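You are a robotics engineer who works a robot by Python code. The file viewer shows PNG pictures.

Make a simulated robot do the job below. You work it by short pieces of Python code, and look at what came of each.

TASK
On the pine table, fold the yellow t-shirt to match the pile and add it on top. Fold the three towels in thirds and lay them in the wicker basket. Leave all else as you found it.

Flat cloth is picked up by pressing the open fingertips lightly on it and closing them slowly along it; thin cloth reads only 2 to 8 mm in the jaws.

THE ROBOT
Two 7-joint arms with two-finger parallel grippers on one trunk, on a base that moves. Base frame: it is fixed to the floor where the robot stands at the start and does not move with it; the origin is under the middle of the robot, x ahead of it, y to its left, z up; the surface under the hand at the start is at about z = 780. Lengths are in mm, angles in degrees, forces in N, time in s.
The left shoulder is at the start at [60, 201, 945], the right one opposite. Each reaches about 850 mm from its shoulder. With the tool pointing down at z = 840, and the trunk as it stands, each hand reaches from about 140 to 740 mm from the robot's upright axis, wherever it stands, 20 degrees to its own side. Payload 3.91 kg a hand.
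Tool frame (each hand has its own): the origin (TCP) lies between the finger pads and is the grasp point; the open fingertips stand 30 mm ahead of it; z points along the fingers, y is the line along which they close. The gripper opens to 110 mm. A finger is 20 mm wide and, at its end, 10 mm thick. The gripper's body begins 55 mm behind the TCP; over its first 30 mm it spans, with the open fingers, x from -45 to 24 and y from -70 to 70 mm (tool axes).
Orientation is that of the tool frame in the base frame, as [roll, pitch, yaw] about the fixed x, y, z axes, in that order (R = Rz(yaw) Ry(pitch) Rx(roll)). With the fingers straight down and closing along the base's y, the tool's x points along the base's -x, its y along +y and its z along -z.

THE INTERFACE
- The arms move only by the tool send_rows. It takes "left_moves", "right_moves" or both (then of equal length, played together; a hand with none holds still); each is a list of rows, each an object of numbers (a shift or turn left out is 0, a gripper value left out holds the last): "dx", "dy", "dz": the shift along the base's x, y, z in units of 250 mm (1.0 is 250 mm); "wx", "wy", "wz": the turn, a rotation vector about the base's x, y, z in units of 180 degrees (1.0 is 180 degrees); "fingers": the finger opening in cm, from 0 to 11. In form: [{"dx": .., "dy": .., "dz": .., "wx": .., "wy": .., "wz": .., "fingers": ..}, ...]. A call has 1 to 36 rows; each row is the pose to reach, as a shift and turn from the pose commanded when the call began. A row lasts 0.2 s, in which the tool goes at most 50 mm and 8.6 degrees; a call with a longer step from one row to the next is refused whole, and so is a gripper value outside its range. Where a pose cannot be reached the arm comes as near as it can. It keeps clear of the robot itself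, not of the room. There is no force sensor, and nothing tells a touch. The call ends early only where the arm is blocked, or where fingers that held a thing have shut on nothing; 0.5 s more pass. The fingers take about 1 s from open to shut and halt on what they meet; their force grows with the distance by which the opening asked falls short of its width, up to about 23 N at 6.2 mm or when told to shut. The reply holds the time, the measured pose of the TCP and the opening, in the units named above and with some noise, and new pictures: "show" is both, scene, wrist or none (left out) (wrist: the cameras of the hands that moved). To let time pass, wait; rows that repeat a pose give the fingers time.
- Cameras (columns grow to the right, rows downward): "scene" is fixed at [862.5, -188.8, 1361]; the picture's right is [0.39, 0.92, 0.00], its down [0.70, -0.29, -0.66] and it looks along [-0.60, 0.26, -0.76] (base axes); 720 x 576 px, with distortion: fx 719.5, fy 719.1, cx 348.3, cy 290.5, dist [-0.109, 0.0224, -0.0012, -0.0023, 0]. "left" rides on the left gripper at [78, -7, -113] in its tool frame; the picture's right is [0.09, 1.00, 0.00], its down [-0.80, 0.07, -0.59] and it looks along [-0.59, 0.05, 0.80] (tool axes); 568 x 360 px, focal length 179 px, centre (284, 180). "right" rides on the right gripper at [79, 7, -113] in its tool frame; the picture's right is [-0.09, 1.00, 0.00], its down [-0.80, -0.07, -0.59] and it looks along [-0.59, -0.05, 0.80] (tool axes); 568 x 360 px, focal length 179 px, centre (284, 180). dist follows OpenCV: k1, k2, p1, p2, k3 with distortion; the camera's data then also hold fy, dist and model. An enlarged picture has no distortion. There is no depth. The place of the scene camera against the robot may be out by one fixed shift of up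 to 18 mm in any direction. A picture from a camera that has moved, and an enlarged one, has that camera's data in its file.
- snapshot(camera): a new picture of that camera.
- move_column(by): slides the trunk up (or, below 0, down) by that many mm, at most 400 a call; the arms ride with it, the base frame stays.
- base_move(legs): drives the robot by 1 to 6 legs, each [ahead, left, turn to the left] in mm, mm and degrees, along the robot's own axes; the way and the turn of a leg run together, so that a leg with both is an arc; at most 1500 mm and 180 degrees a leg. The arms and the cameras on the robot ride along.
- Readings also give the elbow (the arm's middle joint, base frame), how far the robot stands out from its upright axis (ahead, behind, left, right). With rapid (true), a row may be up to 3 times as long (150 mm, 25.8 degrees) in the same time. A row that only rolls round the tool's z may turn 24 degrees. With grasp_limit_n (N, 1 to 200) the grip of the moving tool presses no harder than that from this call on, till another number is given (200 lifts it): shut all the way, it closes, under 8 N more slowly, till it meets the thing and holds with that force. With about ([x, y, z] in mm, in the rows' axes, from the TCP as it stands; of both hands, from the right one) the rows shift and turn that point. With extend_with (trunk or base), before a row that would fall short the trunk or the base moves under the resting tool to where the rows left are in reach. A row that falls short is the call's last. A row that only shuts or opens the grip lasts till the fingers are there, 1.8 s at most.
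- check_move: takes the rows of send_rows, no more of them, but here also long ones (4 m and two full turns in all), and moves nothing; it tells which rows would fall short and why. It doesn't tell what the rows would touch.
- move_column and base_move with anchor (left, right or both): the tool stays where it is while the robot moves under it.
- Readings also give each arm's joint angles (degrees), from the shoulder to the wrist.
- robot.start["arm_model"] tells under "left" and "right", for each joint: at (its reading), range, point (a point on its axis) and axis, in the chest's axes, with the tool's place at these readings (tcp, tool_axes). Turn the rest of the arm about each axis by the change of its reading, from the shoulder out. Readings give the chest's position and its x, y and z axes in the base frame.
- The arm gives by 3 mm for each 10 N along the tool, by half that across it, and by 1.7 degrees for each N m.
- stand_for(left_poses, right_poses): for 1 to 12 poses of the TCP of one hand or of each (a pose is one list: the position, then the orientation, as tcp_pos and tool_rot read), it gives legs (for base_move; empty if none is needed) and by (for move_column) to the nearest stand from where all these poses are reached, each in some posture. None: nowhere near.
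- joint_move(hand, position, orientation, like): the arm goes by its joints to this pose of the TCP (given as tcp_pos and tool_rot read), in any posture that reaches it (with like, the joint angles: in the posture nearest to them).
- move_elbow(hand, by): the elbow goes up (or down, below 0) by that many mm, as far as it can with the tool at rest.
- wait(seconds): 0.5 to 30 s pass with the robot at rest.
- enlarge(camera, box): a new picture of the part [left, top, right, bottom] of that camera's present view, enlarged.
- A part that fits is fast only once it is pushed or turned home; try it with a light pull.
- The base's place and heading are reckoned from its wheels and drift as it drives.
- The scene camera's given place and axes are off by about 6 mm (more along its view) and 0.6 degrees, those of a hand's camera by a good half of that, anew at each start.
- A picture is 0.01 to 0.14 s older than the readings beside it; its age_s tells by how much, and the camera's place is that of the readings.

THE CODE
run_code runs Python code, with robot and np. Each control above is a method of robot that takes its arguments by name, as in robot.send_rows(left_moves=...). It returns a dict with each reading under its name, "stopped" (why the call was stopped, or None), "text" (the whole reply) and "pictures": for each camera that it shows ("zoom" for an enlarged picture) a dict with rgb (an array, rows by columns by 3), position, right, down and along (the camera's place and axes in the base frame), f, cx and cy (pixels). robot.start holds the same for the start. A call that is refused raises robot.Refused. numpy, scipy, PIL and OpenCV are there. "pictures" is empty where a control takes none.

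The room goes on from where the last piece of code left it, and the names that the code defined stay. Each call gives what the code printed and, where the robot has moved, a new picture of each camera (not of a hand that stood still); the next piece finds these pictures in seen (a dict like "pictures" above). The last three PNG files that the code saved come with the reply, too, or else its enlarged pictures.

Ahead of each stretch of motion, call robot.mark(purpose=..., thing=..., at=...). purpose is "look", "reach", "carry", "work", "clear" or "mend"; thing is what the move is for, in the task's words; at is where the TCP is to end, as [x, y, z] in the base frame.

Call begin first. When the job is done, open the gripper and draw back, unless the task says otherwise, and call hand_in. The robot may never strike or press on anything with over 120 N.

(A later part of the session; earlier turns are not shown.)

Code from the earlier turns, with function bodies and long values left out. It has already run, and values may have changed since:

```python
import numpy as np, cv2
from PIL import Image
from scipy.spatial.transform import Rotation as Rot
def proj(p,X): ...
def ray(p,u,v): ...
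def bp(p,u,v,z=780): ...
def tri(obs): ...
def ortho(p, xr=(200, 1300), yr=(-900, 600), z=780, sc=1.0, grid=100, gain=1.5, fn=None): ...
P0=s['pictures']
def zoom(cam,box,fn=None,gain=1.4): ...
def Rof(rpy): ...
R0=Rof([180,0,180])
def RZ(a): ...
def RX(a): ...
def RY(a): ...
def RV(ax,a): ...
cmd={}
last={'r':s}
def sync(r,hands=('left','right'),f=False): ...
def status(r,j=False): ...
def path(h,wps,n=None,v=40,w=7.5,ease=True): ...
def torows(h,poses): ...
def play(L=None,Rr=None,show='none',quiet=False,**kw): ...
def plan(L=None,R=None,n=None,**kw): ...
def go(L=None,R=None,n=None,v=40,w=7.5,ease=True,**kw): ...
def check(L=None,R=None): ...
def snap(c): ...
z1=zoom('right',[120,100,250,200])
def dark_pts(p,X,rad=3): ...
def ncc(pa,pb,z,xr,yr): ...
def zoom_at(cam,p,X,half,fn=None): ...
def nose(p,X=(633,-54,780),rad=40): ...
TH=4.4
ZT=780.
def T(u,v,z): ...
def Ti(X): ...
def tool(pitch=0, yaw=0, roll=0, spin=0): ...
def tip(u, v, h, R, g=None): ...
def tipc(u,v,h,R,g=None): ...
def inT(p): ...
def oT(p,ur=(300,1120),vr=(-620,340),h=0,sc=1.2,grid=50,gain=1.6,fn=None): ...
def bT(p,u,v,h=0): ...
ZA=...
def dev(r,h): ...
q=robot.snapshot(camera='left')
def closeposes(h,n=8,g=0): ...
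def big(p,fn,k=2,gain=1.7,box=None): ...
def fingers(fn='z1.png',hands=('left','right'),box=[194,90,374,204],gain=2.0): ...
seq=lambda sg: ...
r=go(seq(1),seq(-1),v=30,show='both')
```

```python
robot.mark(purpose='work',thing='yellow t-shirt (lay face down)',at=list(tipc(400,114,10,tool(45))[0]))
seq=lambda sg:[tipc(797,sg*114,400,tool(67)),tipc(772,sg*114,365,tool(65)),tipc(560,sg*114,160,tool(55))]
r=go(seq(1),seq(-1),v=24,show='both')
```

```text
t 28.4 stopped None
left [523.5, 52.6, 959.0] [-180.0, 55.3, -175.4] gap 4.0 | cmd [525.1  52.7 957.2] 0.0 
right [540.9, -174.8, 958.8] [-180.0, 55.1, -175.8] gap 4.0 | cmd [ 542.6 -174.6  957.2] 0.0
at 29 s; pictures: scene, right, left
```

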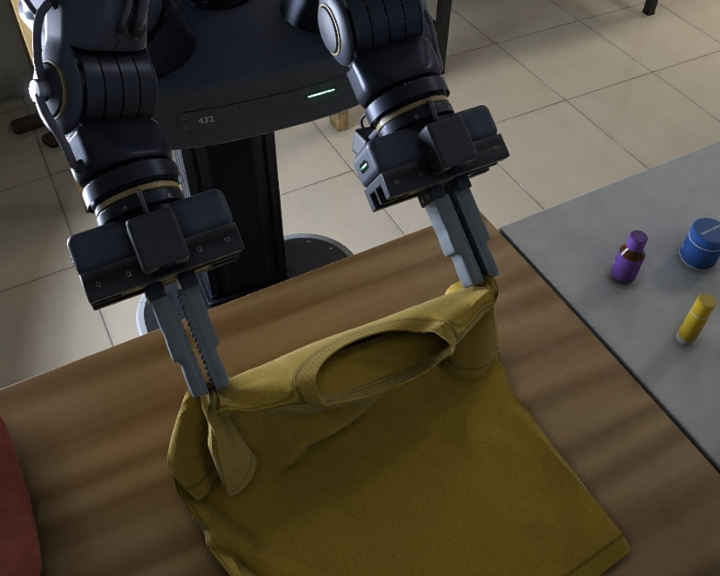

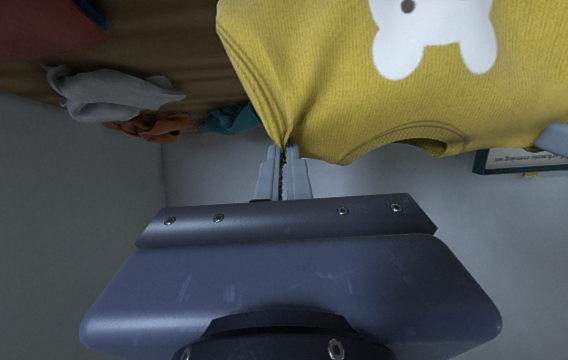

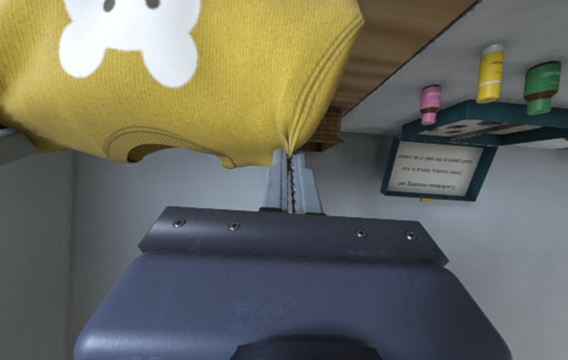

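```python
ps=r['pictures']['scene']
print('hem corner',bT(ps,631,548),'side',bT(ps,520,400))
zoom('scene',[140,250,540,570],'z1.png',2.0)
def chk(L=None,R=None):
    a={}
    f=lambda h,W:torows(h,[[np.array(x[0],float),x[1],110] for x in W])
    if L is not None:a['left_moves']=f('left',L)
    if R is not None:a['right_moves']=f('right',R)
    t=robot.check_move(**a)['text']; print(t[:600]); return t
for du in (0,60,120,180):
    for pt in (55,75,95,110):
        seq=lambda sg:[tipc(480+du,sg*114,90,tool((55+pt)/2)),tipc(400+du,sg*114,15,tool(pt))]
        print(du,pt,end=' ');t=robot.check_move(left_moves=torows('left',[[x[0],x[1],0] for x in seq(1)]),right_moves=torows('right',[[x[0],x[1],0] for x in seq(-1)]))['text'];print(t[:230].replace('\n',' | '))
```

```text
hem corner [768.5 158.2 780. ] side [603.8 161.  780. ]
0 55 left hand would fall short: row 2 (row 2: the arm would meet the robot's body; short by 32.0 mm and 0.0 degrees; the last pose is in reach with the trunk moved by -50.0 mm; with extend_with the robot looks for a place from which t
0 75 left hand would fall short: row 2 (row 2: the arm would meet the robot's body; short by 75.0 mm and 6.0 degrees; the last pose is in reach with the trunk moved by -150.0 mm; with extend_with the robot looks for a place from which 
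0 95 left hand would fall short: row 2 (row 2: the arm would meet the robot's body; short by 94.0 mm and 16.0 degrees; the last pose is in reach with the trunk moved by -250.0 mm; with extend_with the robot looks for a place from which
0 110 left hand would fall short: row 2 (row 2: the arm would meet the other arm; short by 104.0 mm and 24.0 degrees; the last pose is in reach with the trunk moved by -300.0 mm; with extend_with the robot looks for a place from which t
60 55 every row is in reach
60 75 every row is in reach
60 95 every row is in reach
60 110 left hand would fall short: row 2 (row 2: joint 2, 6 at its end (1 is at the shoulder); short by 18.0 mm and 4.0 degrees; the last pose is in reach with the trunk moved by -50.0 mm; with extend_with the robot looks for a place fro
120 55 every row is in reach
120 75 every row is in reach
120 95 every row is in reach
120 110 every row is in reach
180 55 every row is in reach
180 75 every row is in reach
180 95 every row is in reach
180 110 every row is in reach
at 29 s; pictures: scene, z1.png
```

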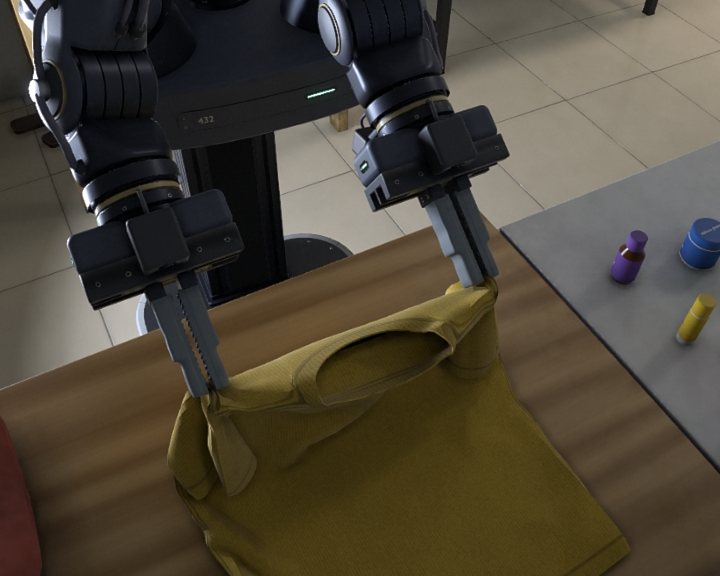

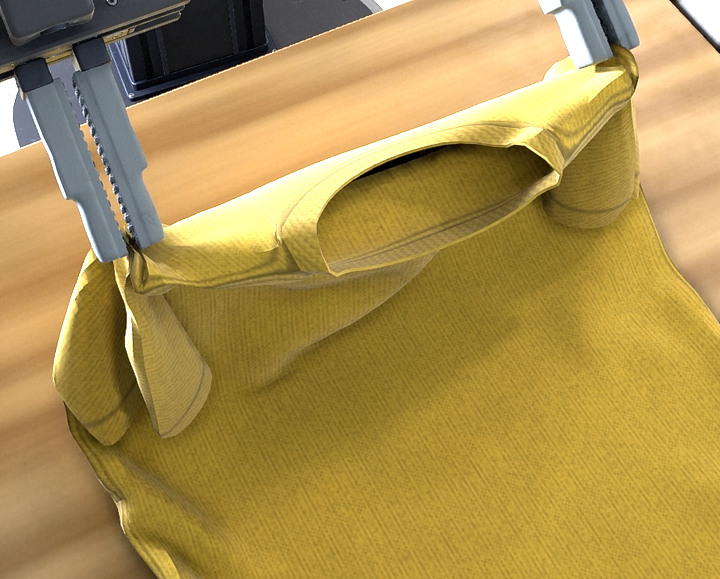

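```python
robot.mark(purpose='work',thing='yellow t-shirt (lay face down)',at=list(tipc(380,114,25,tool(105))[0]))
r=robot.base_move(legs=[[-120,0,0]],anchor='both'); print(r['text']); 
print({k:v for k,v in r['pictures']['scene'].items() if k!='rgb'})
sync(r)
```

```text
time: 31.7
left_tcp_pos: [520.2, 52.2, 958.8]
left_tool_rot: [-180.0, 55.3, -175.6]
left_finger_gap: 4.0
left_joint angles: [-50.5, 66.9, -46.5, 94.0, 34.3, -11.6, 1.0]
left_elbow: [135.0, 22.0, 1302.0]
right_tcp_pos: [537.6, -175.3, 958.7]
right_tool_rot: [179.9, 55.1, -176.0]
right_finger_gap: 4.0
right_joint angles: [-31.0, 56.8, -44.1, 96.9, -27.8, -22.3, 38.1]
right_elbow: [179.0, -127.9, 1319.0]
trunk travel left (down, up): [-539.0, 51.0]
robot x, y, heading: [-119.7, -0.9, -0.0]
stands out: [690.0, 290.0, 300.0, 300.0]
chest position: [-120.6, 0.4, 1094.7]
chest axes: [[1.0, -0.002, -0.0019], [0.002, 1.0, 0.0005], [0.0019, -0.0005, 1.0]]
{'position': array([ 862.5, -188.8, 1361. ]), 'right': array([0.3906, 0.9206, 0.    ]), 'down': array([ 0.6953, -0.295 , -0.6554]), 'along': array([-0.6033,  0.256 , -0.7553]), 'f': 719.5, 'cx': 348.3, 'cy': 290.5, 'fy': 719.1, 'dist': array([-0.109 ,  0.0224, -0.0012, -0.0023,  0.    ]), 'model': 'radial', 'age_s': 0.082}
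at 32 s; pictures: scene
```

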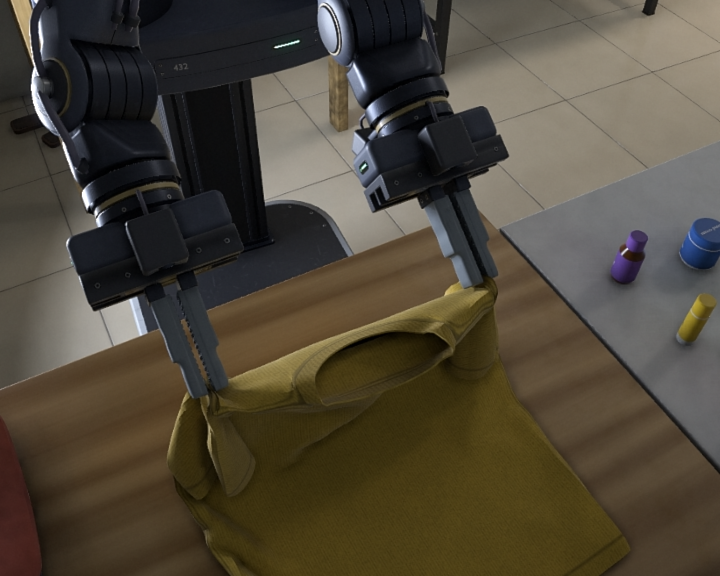

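```python
seq=lambda sg:[tipc(455,sg*114,75,tool(60)),tipc(402,sg*114,42,tool(76)),tipc(380,sg*114,26,tool(105))]
t=chk(seq(1),seq(-1))
if 'every row' in t:
    r=go(seq(1),seq(-1),v=24,w=6,show='both');status(r,True)
    zoom('scene',[120,190,540,526],'z1.png',2.0)
```

```text
every row is in reach
t 38.7 stopped None
left [341.4, 38.8, 798.3] [-0.8, 75.0, 3.8] gap 4.0 | cmd [341.2  38.6 798.2] 0.0 
right [359.3, -188.1, 798.1] [0.0, 75.1, 4.2] gap 4.0 | cmd [ 358.7 -188.7  798.2] 0.0 
t 38.7 stopped None
left [341.4, 38.8, 798.3] [-0.8, 75.0, 3.8] gap 4.0 | cmd [341.2  38.6 798.2] 0.0 ('J', [24.9, 115.0, 24.8, 94.3, -44.9, -115.5, -60.0], 'E', [216.0, 274.0, 916.0])
right [359.3, -188.1, 798.1] [0.0, 75.1, 4.2] gap 4.0 | cmd [ 358.7 -188.7  798.2] 0.0 ('J', [-24.4, 115.3, -41.4, 101.0, 40.4, -115.0, 35.7], 'E', [216.0, -33.0, 1002.0])
at 39 s; pictures: scene, right, left, z1.png
```

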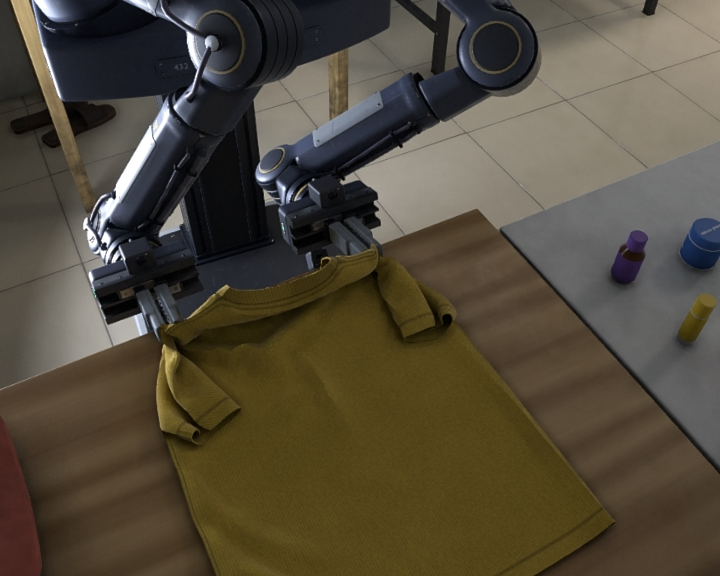

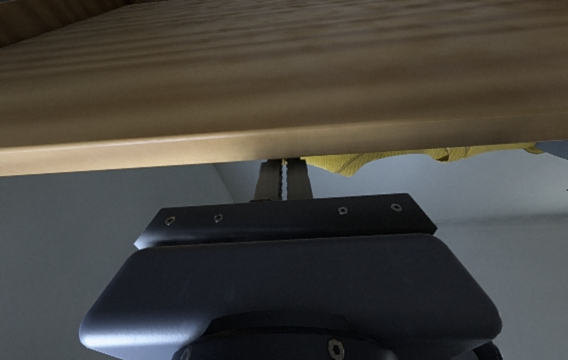

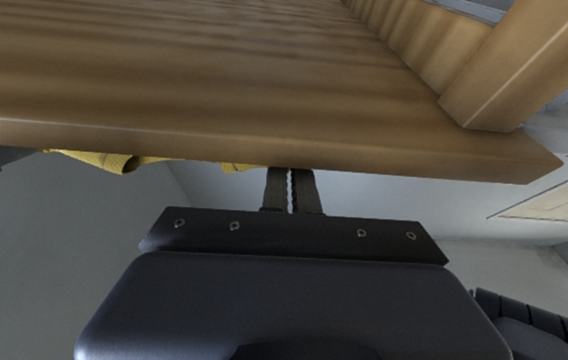

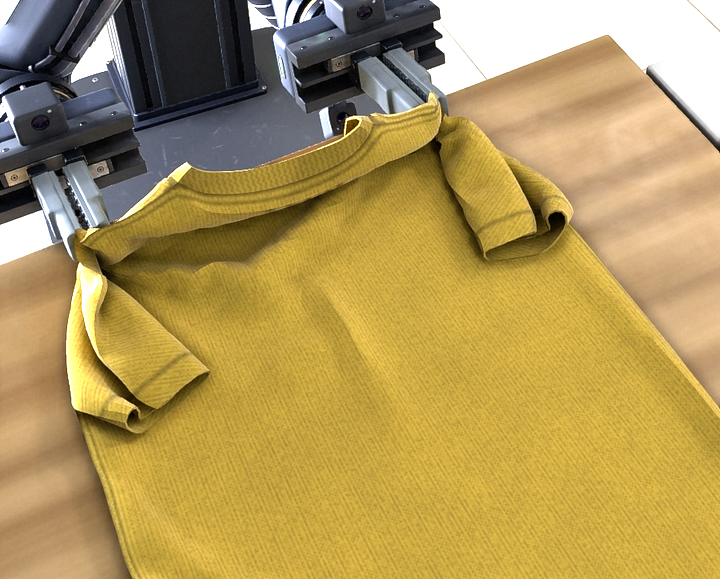

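```python
robot.mark(purpose='clear',thing='yellow t-shirt',at=list(tipc(335,120,45,tool(85))[0]))
seq=lambda sg:[tipc(374,sg*116,25,tool(104),30),tipc(362,sg*118,26,tool(100),45),tipc(335,sg*120,45,tool(85),45)]
t=chk(seq(1),seq(-1))
a=[list(seq(1)[0])]*1+[list(seq(1)[0])];b=[list(seq(-1)[0])]*2
r=play(a,b,quiet=True)
r=go(seq(1)[1:],seq(-1)[1:],v=15,w=6,show='scene');status(r,True)
oT(r['pictures']['scene'],(280,820),(-300,300),sc=1.8,fn='z1.png');
```

```text
left hand would fall short: row 3 (row 3: the arm would meet the robot's body; short by 7.0 mm and 3.0 degrees; the last pose is in reach with the trunk moved by 50.0 mm; with extend_with the robot looks for a place from which the rows are in reach)
t 41.4 stopped None
left [300.6, 41.5, 822.1] [179.8, 87.6, -175.9] gap 45.0 | cmd [295.   41.1 827.6] 45 
right [313.8, -198.1, 827.7] [178.5, 84.9, -177.2] gap 45.0 | cmd [ 313.4 -198.2  827.6] 45 
t 41.4 stopped None
left [300.6, 41.5, 822.1] [179.8, 87.6, -175.9] gap 45.0 | cmd [295.   41.1 827.6] 45 ('J', [29.3, 112.4, 30.1, 114.2, -35.5, -115.2, -70.3], 'E', [211.0, 301.0, 921.0])
right [313.8, -198.1, 827.7] [178.5, 84.9, -177.2] gap 45.0 | cmd [ 313.4 -198.2  827.6] 45 ('J', [-31.3, 107.3, -42.2, 124.8, 29.1, -108.9, 41.8], 'E', [213.0, -9.0, 1057.0])
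at 42 s; pictures: scene, right, left, z1.png
```

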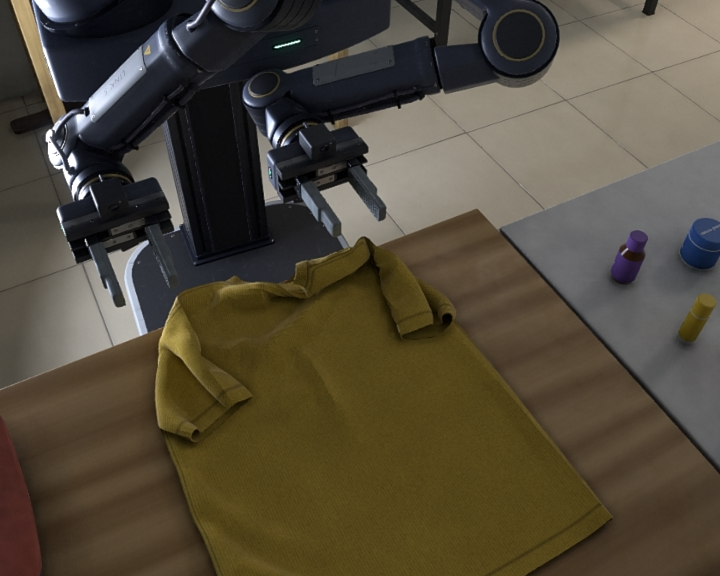

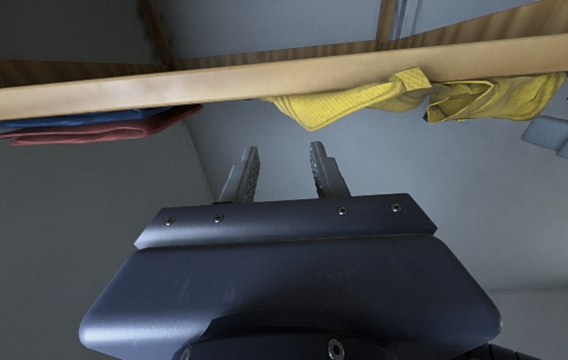

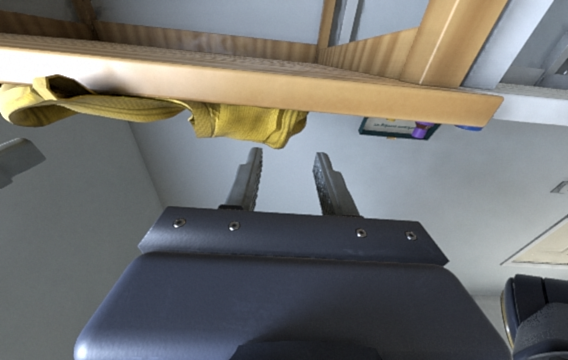

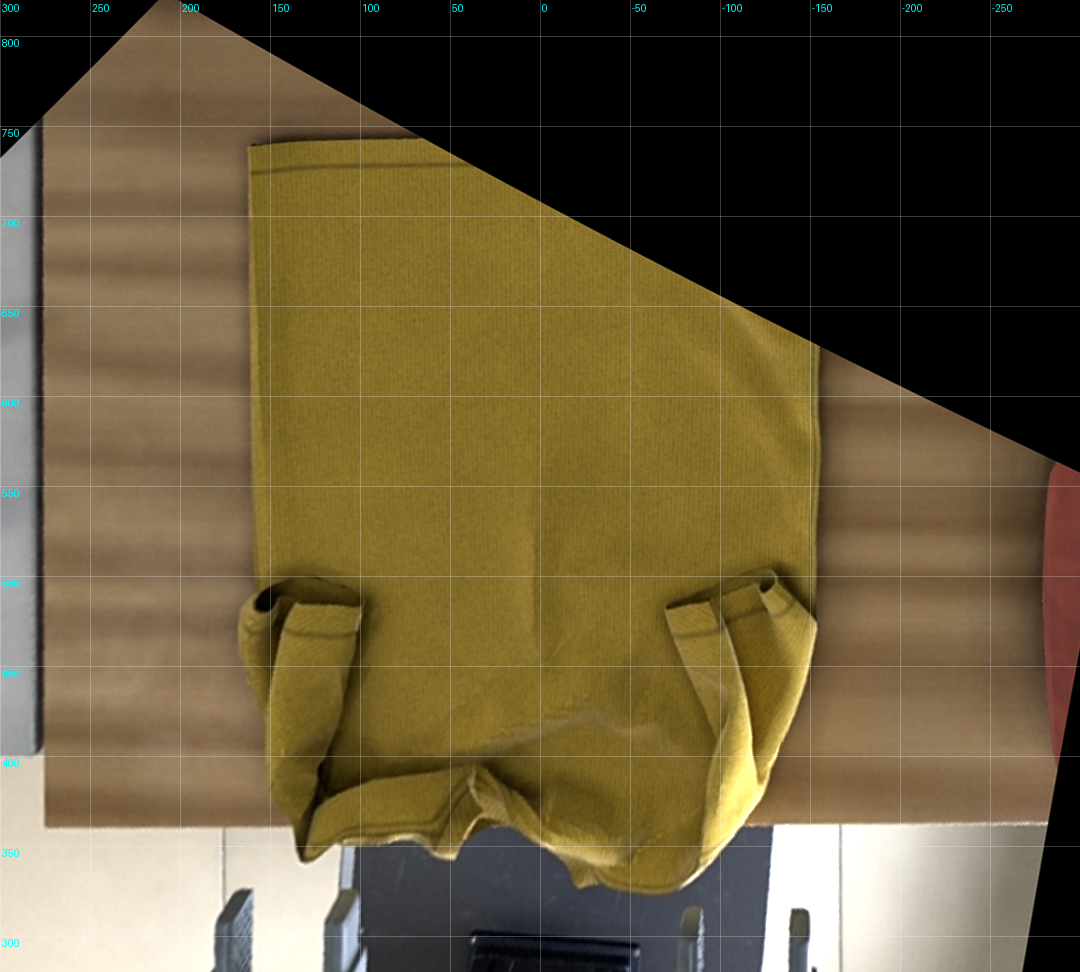

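```python
AM=robot.start['arm_model']
def fk(h,q):
    m=AM[h];R=np.eye(3);t=np.zeros(3);pts=[]
    for i in range(7):
        a=np.array(m['axis'][i]);p=np.array(m['point'][i]);pts.append(R@p+t)
        Ri=Rot.from_rotvec(a/np.linalg.norm(a)*np.radians(q[i]-m['at'][i])).as_matrix()
        t=R@(p-Ri@p)+t;R=R@Ri
    return R@np.array(m['tcp'])+t,R@np.array(m['tool_axes']).T,np.array(pts)
rr=last['r'];C=np.array(rr['chest axes']).T
for h in('left','right'):
    p,R,pts=fk(h,rr[h+'_joint angles']);print((C@p+rr['chest position']).round(1),rr[h+'_tcp_pos'],(C@pts[3]+rr['chest position']).round())
sync(rr)
def loc(x,y,z,R):  # pose given in the robot's own axes as it stands
    bx,by,bh=last['r']['robot x, y, heading']
    return (np.array([bx,by,0])+RZ(bh).apply([x,y,z]),RZ(bh)*R)
Lw=[tipc(340,125,110,tool(65)),loc(400,140,1030,R0)+(60,)];Rw=[tipc(340,-125,110,tool(65)),loc(400,-140,1030,R0)+(60,)]
t=chk(Lw,Rw)
if 'every row' in t:
    robot.mark(purpose='reach',thing='yellow t-shirt (sleeves)',at=list(T(490,110,ZT+40)))
    r=go(Lw,Rw,w=8);status(r,True)
```

```text
[299.6  41.7 823.3] [300.6, 41.5, 822.1] [211. 302. 921.]
[ 312.7 -197.9  828.8] [313.8, -198.1, 827.7] [ 214.   -9. 1058.]
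left hand would fall short: row 1, 2 (row 1: the arm would meet the robot's body; short by 80.0 mm and 22.0 degrees; another posture of the arm reaches the last pose; with extend_with the robot looks for a place from which the rows are in reach)
at 42 s; pictures: scene
```

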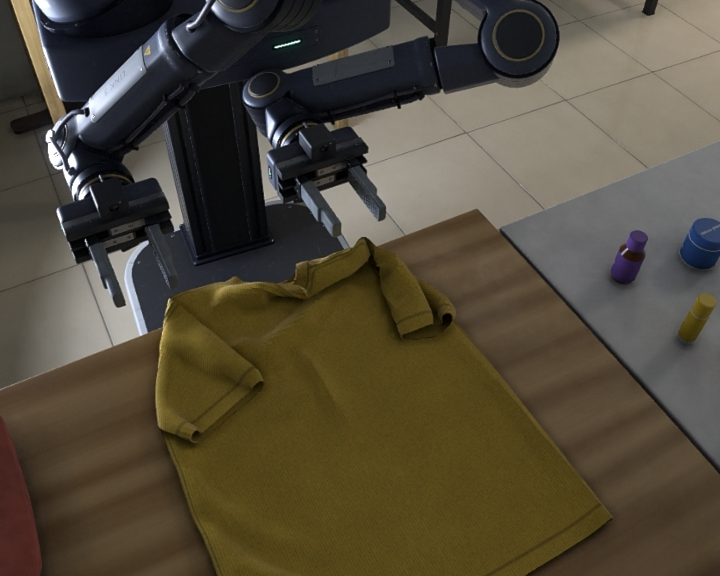

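```python
Lw=[tipc(385,130,110,tool(80)),tipc(430,140,190,tool(50)),tipc(440,150,230,tool(5),60)];Rw=[tipc(385,-130,110,tool(80)),tipc(430,-140,190,tool(50)),tipc(440,-150,230,tool(5),60)]
t=chk(Lw,Rw)
if 'every row' in t:
    robot.mark(purpose='reach',thing='yellow t-shirt (sleeves)',at=list(Lw[-1][0]))
    r=go(Lw,Rw,w=8);status(r,True)
```

```text
every row is in reach
t 45.2 stopped None
left [424.1, 80.9, 1039.9] [-179.9, 5.2, -175.6] gap 59.8 | cmd [ 424.6   81.1 1039.9] 60 
right [447.3, -218.1, 1039.4] [-179.9, 5.0, -175.6] gap 59.0 | cmd [ 447.6 -218.  1039.9] 60 
t 45.2 stopped None
left [424.1, 80.9, 1039.9] [-179.9, 5.2, -175.6] gap 59.8 | cmd [ 424.6   81.1 1039.9] 60 ('J', [18.3, 70.8, 83.9, 78.5, 94.6, -102.6, -119.0], 'E', [241.0, 334.0, 1164.0])
right [447.3, -218.1, 1039.4] [-179.9, 5.0, -175.6] gap 59.0 | cmd [ 447.6 -218.  1039.9] 60 ('J', [-42.0, 64.7, -84.1, 76.1, -129.9, -75.7, 143.3], 'E', [165.0, -58.0, 1300.0])
at 45 s; pictures: scene, right, left
```

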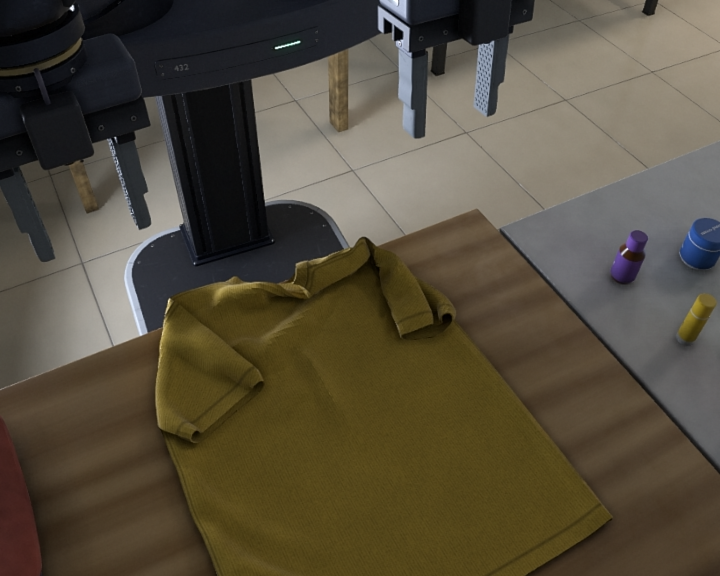

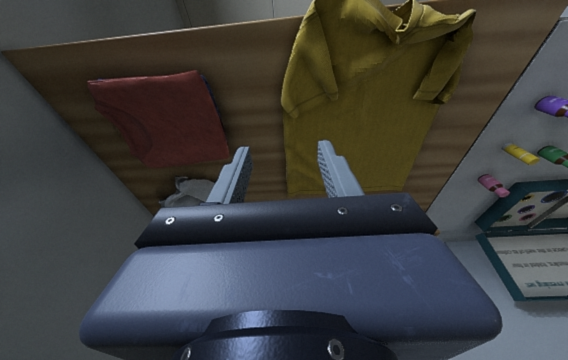

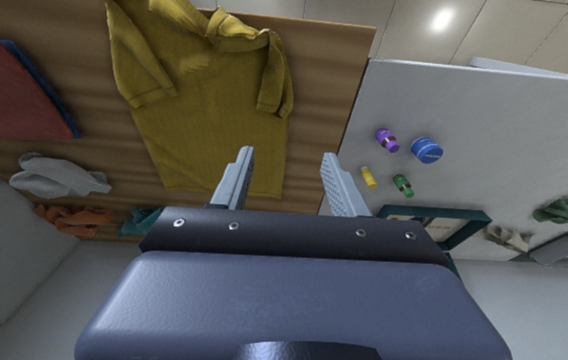

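```python
P4={k:snap(k) for k in('left','right','scene')}
ZA['pile']=zoom('right',[80,55,260,169]); ZA['shirtR']=zoom('right',[270,0,490,140]); ZA['shirtL']=zoom('left',[95,0,315,140])
oT(ZA['pile'],(360,640),(-580,-250),h=35,sc=3,fn='z1.png');oT(ZA['shirtL'],(280,600),(-220,220),h=0,sc=2.5,fn='z2.png',gain=2);oT(ZA['shirtR'],(280,600),(-220,220),h=0,sc=2.5,fn='z3.png',gain=2)
def rpy(R): return [float(x) for x in R.as_euler('xyz',degrees=True)]
LIKE={'left':[0,20,0,100,-20,72,20],'right':[0,20,0,100,-20,72,20]}
robot.mark(purpose='reach',thing='yellow t-shirt (sleeves)',at=list(T(490,110,ZT+40)))
for h,sg in(('left',1),('right',-1)):
    p,R=loc(410,sg*160,1040,R0)
    try:
        r=robot.joint_move(hand=h,position=[float(x) for x in p],orientation=rpy(R),like=LIKE[h]);last['r']=r;sync(r,[h]);status(r,True)
    except robot.Refused as e: print('refused',e)
```

```text
t 49.5 stopped None
left [290.6, 159.5, 1039.9] [179.9, 0.0, -179.8] gap 59.8 | cmd [ 290.6  159.5 1039.9] 60 ('J', [-6.3, 20.1, 10.2, 107.7, -26.3, 61.0, 31.1], 'E', [54.0, 299.0, 1397.0])
right [447.8, -217.7, 1039.3] [-179.9, 5.2, -175.6] gap 59.0 | cmd [ 447.6 -218.  1039.9] 60 ('J', [-41.9, 64.8, -84.0, 76.0, -129.7, -75.6, 143.3], 'E', [165.0, -59.0, 1300.0])
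t 53.8 stopped None
left [290.7, 158.7, 1039.9] [180.0, 0.0, -179.9] gap 59.8 | cmd [ 290.6  159.5 1039.9] 60 ('J', [-6.3, 20.3, 10.2, 107.7, -26.4, 60.8, 31.1], 'E', [55.0, 299.0, 1398.0])
right [290.6, -161.1, 1039.8] [179.8, -0.1, -179.9] gap 59.0 | cmd [ 290.6 -161.1 1039.8] 60 ('J', [-6.0, 20.2, 9.9, 107.6, -26.1, 60.7, 29.9], 'E', [53.0, -298.0, 1398.0])
at 54 s; pictures: scene, right, left, z1.png, z2.png, z3.png
```

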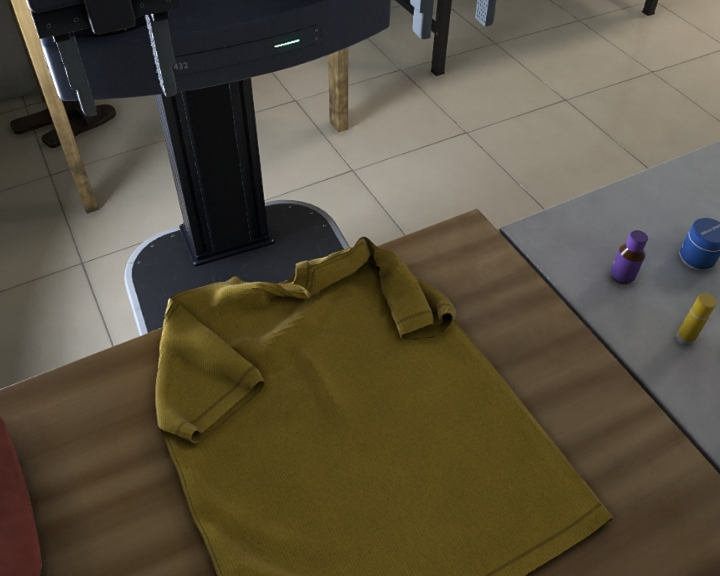

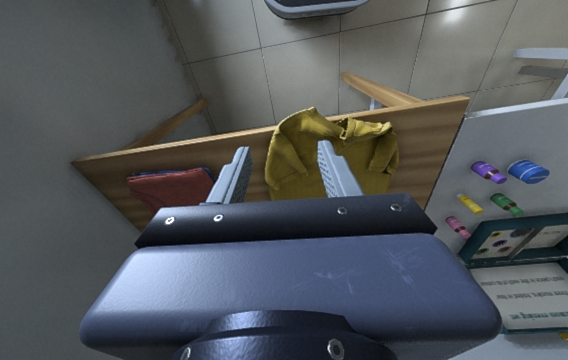

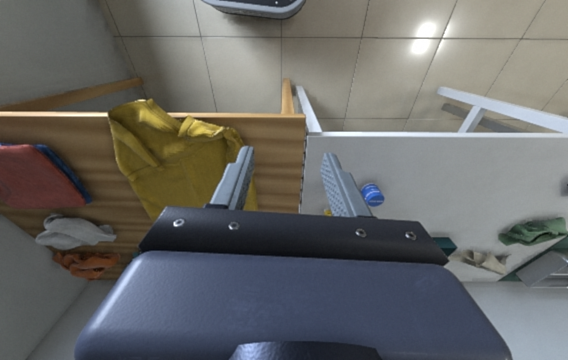

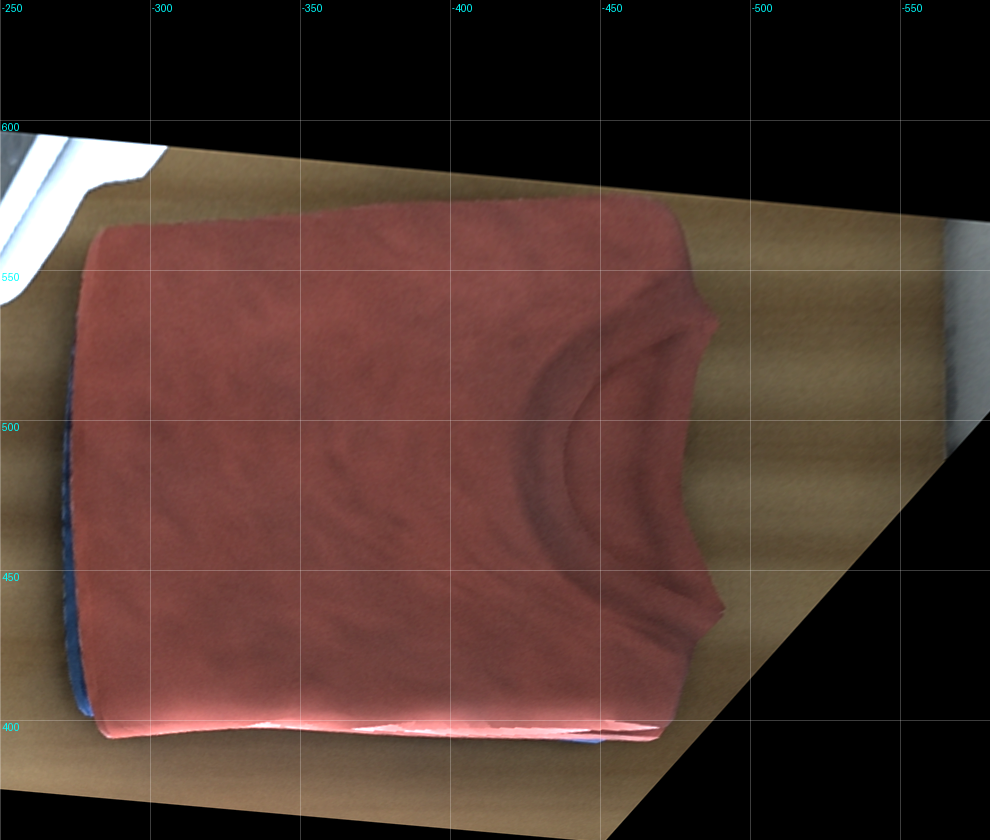

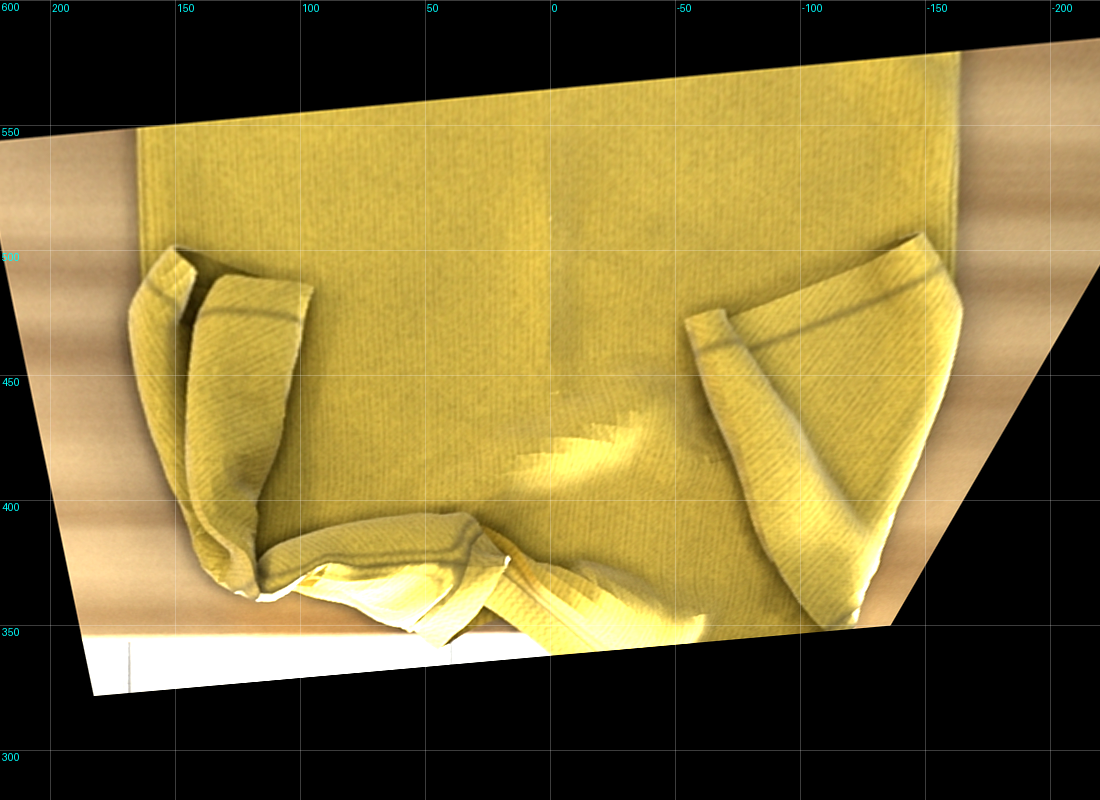

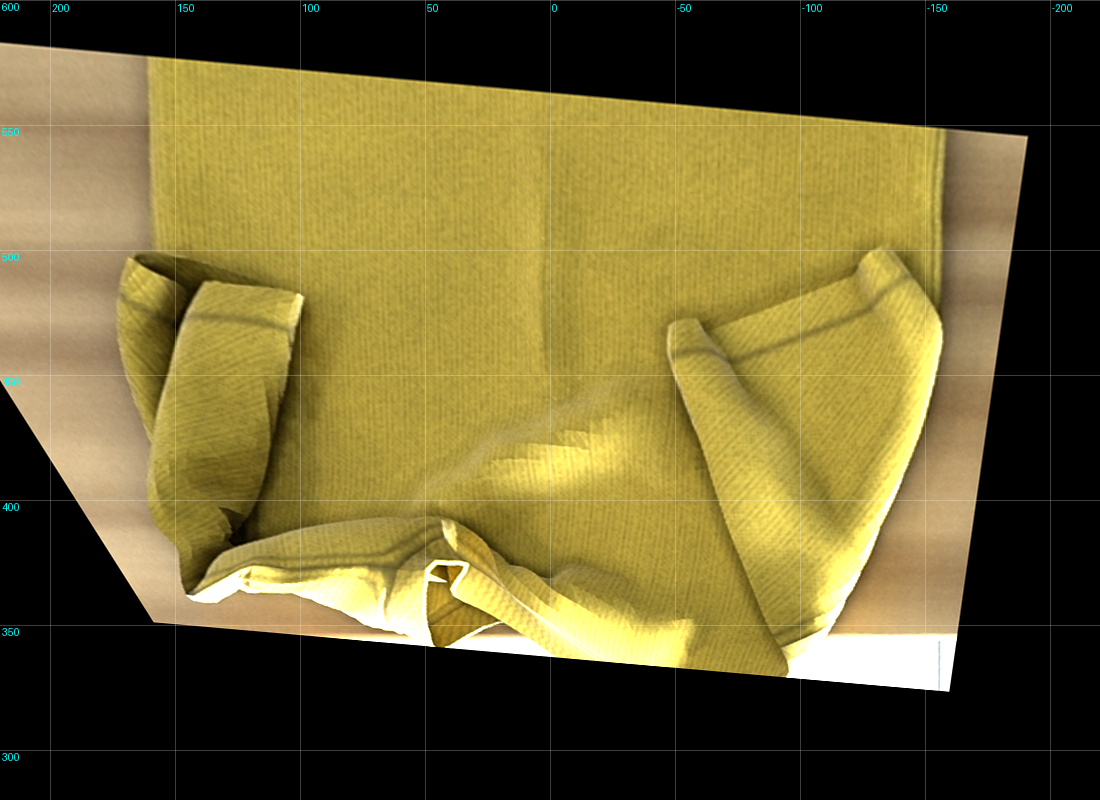

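```python
def base_to(u,v,hd=0,anchor=None):
    bx,by,bh=last['r']['robot x, y, heading'];X=T(u,v,0);dth=TH+hd-bh
    d=RZ(-bh).apply([X[0]-bx,X[1]-by,0])
    kw={} if anchor is None else dict(anchor=anchor)
    r=robot.base_move(legs=[[float(d[0]),float(d[1]),float(dth)]],**kw);last['r']=r;sync(r)
    print('base',r['robot x, y, heading'],'T',Ti(list(r['robot x, y, heading'][:2])+[0]).round(1),'stopped',r['stopped'],'stands out',r['stands out']);return r
r=base_to(70,0);status(r,True)
P5={k:snap(k) for k in('left','right','scene')}
oT(P5['left'],(300,850),(-350,300),sc=1.7,fn='z1.png');oT(P5['right'],(300,850),(-350,300),sc=1.7,fn='z2.png');
```

```text
base [65.6, -88.5, 4.2] T [66.4  8.4  0. ] stopped None stands out [470.0, 290.0, 370.0, 370.0]
t 55.8 stopped None
left [466.3, 99.0, 1039.7] [180.0, 0.0, -175.5] gap 59.8 | cmd [ 466.3   99.  1039.7] 60 ('J', [-6.3, 20.4, 10.2, 107.7, -26.4, 60.8, 31.1], 'E', [220.0, 221.0, 1398.0])
right [490.8, -220.0, 1039.5] [179.9, -0.1, -175.6] gap 59.0 | cmd [ 490.8 -220.  1039.5] 60 ('J', [-6.0, 20.3, 9.9, 107.5, -26.1, 60.7, 29.9], 'E', [263.0, -374.0, 1398.0])
at 56 s; pictures: scene, right, left, z1.png, z2.png
```

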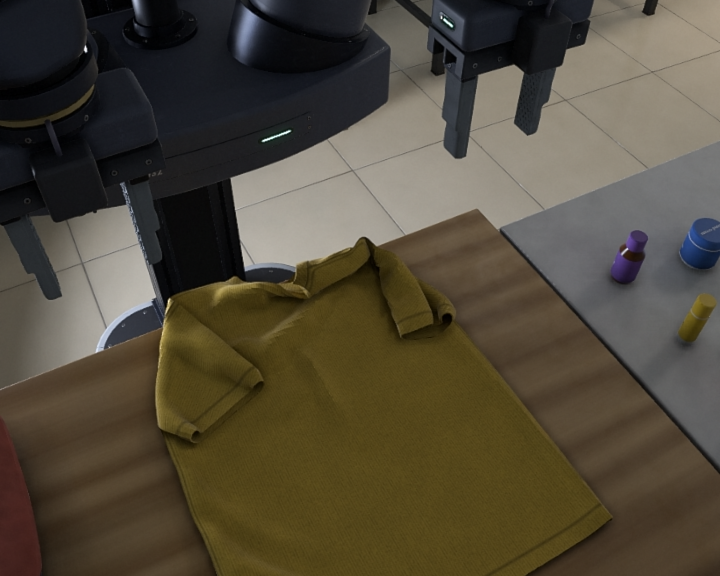

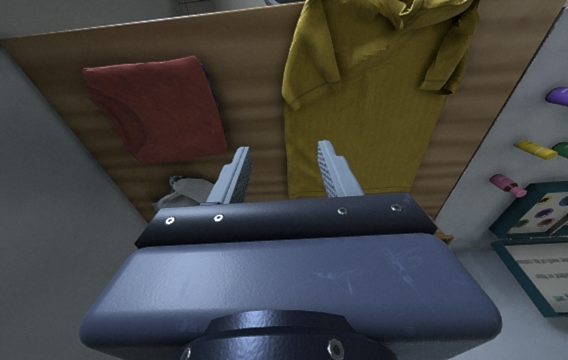

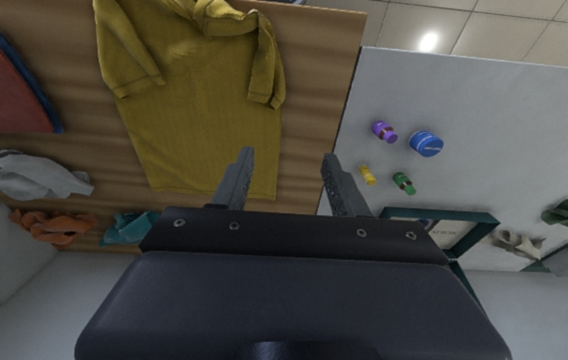

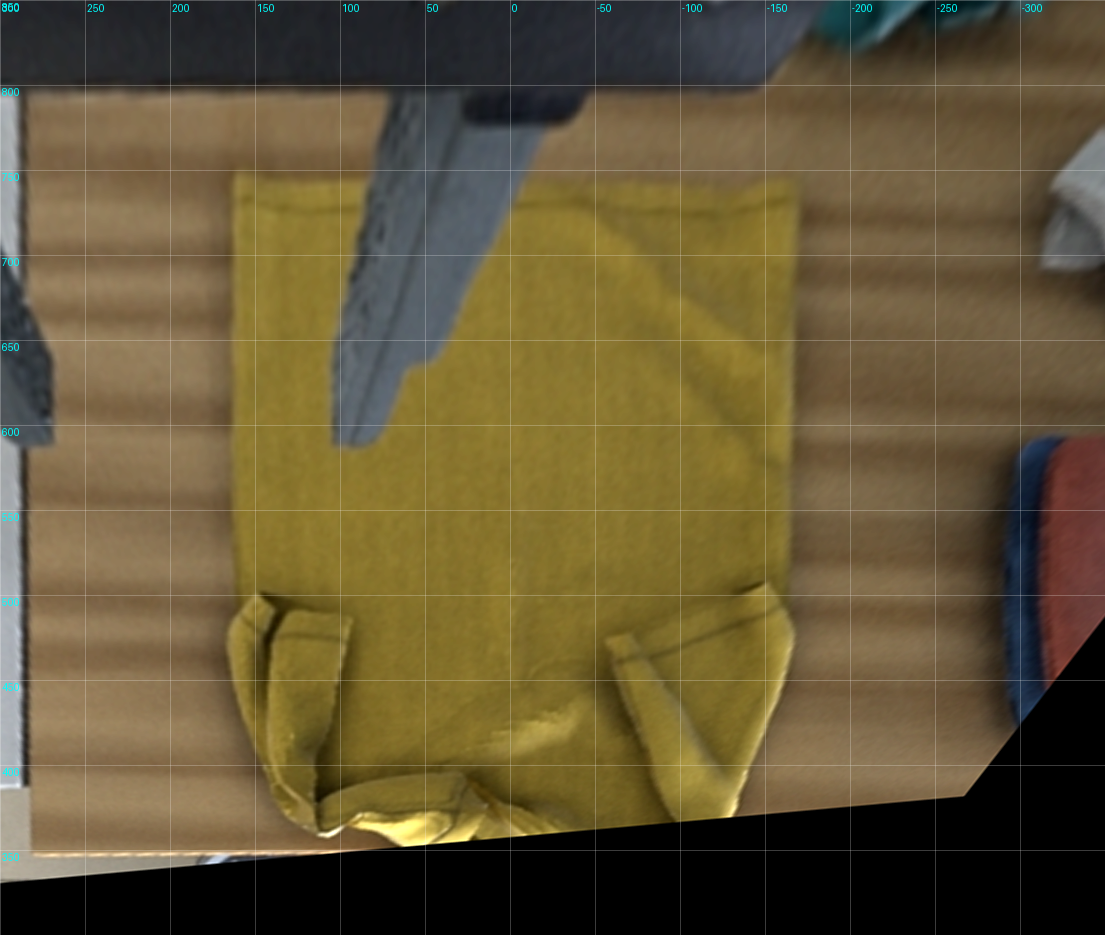

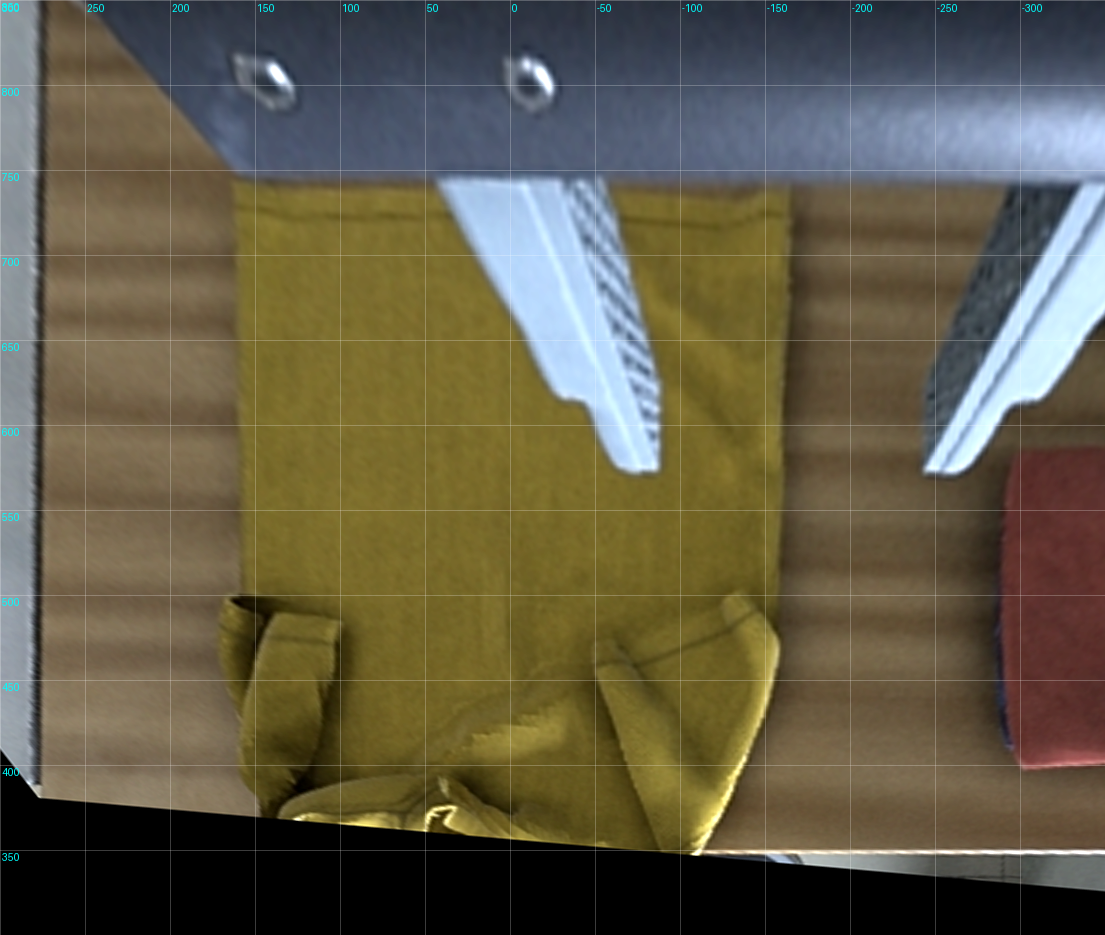

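```python
def match(pa,ua,va,hA,pb,ub,vb,hB):
    # the same feature read in two top views (drawn at heights hA, hB)
    o=[]
    for p,u,v,h in((pa,ua,va,hA),(pb,ub,vb,hB)):
        uv,_=proj(p,T(u,v,ZT+h));o.append((p,uv[0],uv[1]))
    X,e=tri(o);X=Ti(X);X[2]-=ZT;return X.round(1),e
L_,R_=ZA['shirtL'],ZA['shirtR']
print('R sleeve tip inner',match(L_,472,-54,0,R_,470,-48,0),'outer',match(L_,476,-70,0,R_,472,-59,0))
print('R sleeve low corner',match(L_,507,-148,0,R_,501,-132,0))
print('L sleeve tip',match(L_,485,95,0,R_,482,99,0),match(L_,490,130,0,R_,487,139,0),'low corner',match(L_,502,151,0,R_,497,168,0))
print('L shoulder',match(L_,360,115,0,R_,361,145,0),'collar',match(L_,377,17,0,R_,374,34,0),match(L_,386,29,0,R_,384,42,0))
ps=P5['scene']
print('pile corner near-left',tri([(P5['right'],195,56),(P0['right'],176,146)]))
zp=zoom('right',[75,45,255,170]); ZA['pile2']=zp
oT(zp,(360,640),(-580,-250),h=35,sc=3,fn='z1.png');oT(z1,(360,640),(-580,-250),h=35,sc=3,fn='z2.png')
zs=zoom('scene',[140,215,480,487],'z3.png',2.0)
```

```text
R sleeve tip inner (array([468.5, -49.9,   7.4]), [0.9, 0.9]) outer (array([469.4, -61.9,  13.4]), [1.8, 1.8])
R sleeve low corner (array([ 496.1, -132.5,   18.6]), [2.6, 2.6])
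L sleeve tip (array([481.5,  95.7,   5.4]), [1.4, 1.4]) (array([484. , 130.4,  11.6]), [1.4, 1.4]) low corner (array([490.6, 150.4,  21.4]), [2.2, 2.2])
L shoulder (array([359.3, 117.6,  34.7]), [0.5, 0.5]) collar (array([374. ,  24.1,  20.6]), [1.4, 1.4]) (array([383.4,  34. ,  15.9]), [0.9, 0.9])
pile corner near-left (array([ 420.09525529, -358.40167479,  810.38791179]), [0.6, 0.6])
at 56 s; pictures: z1.png, z2.png, z3.png
```

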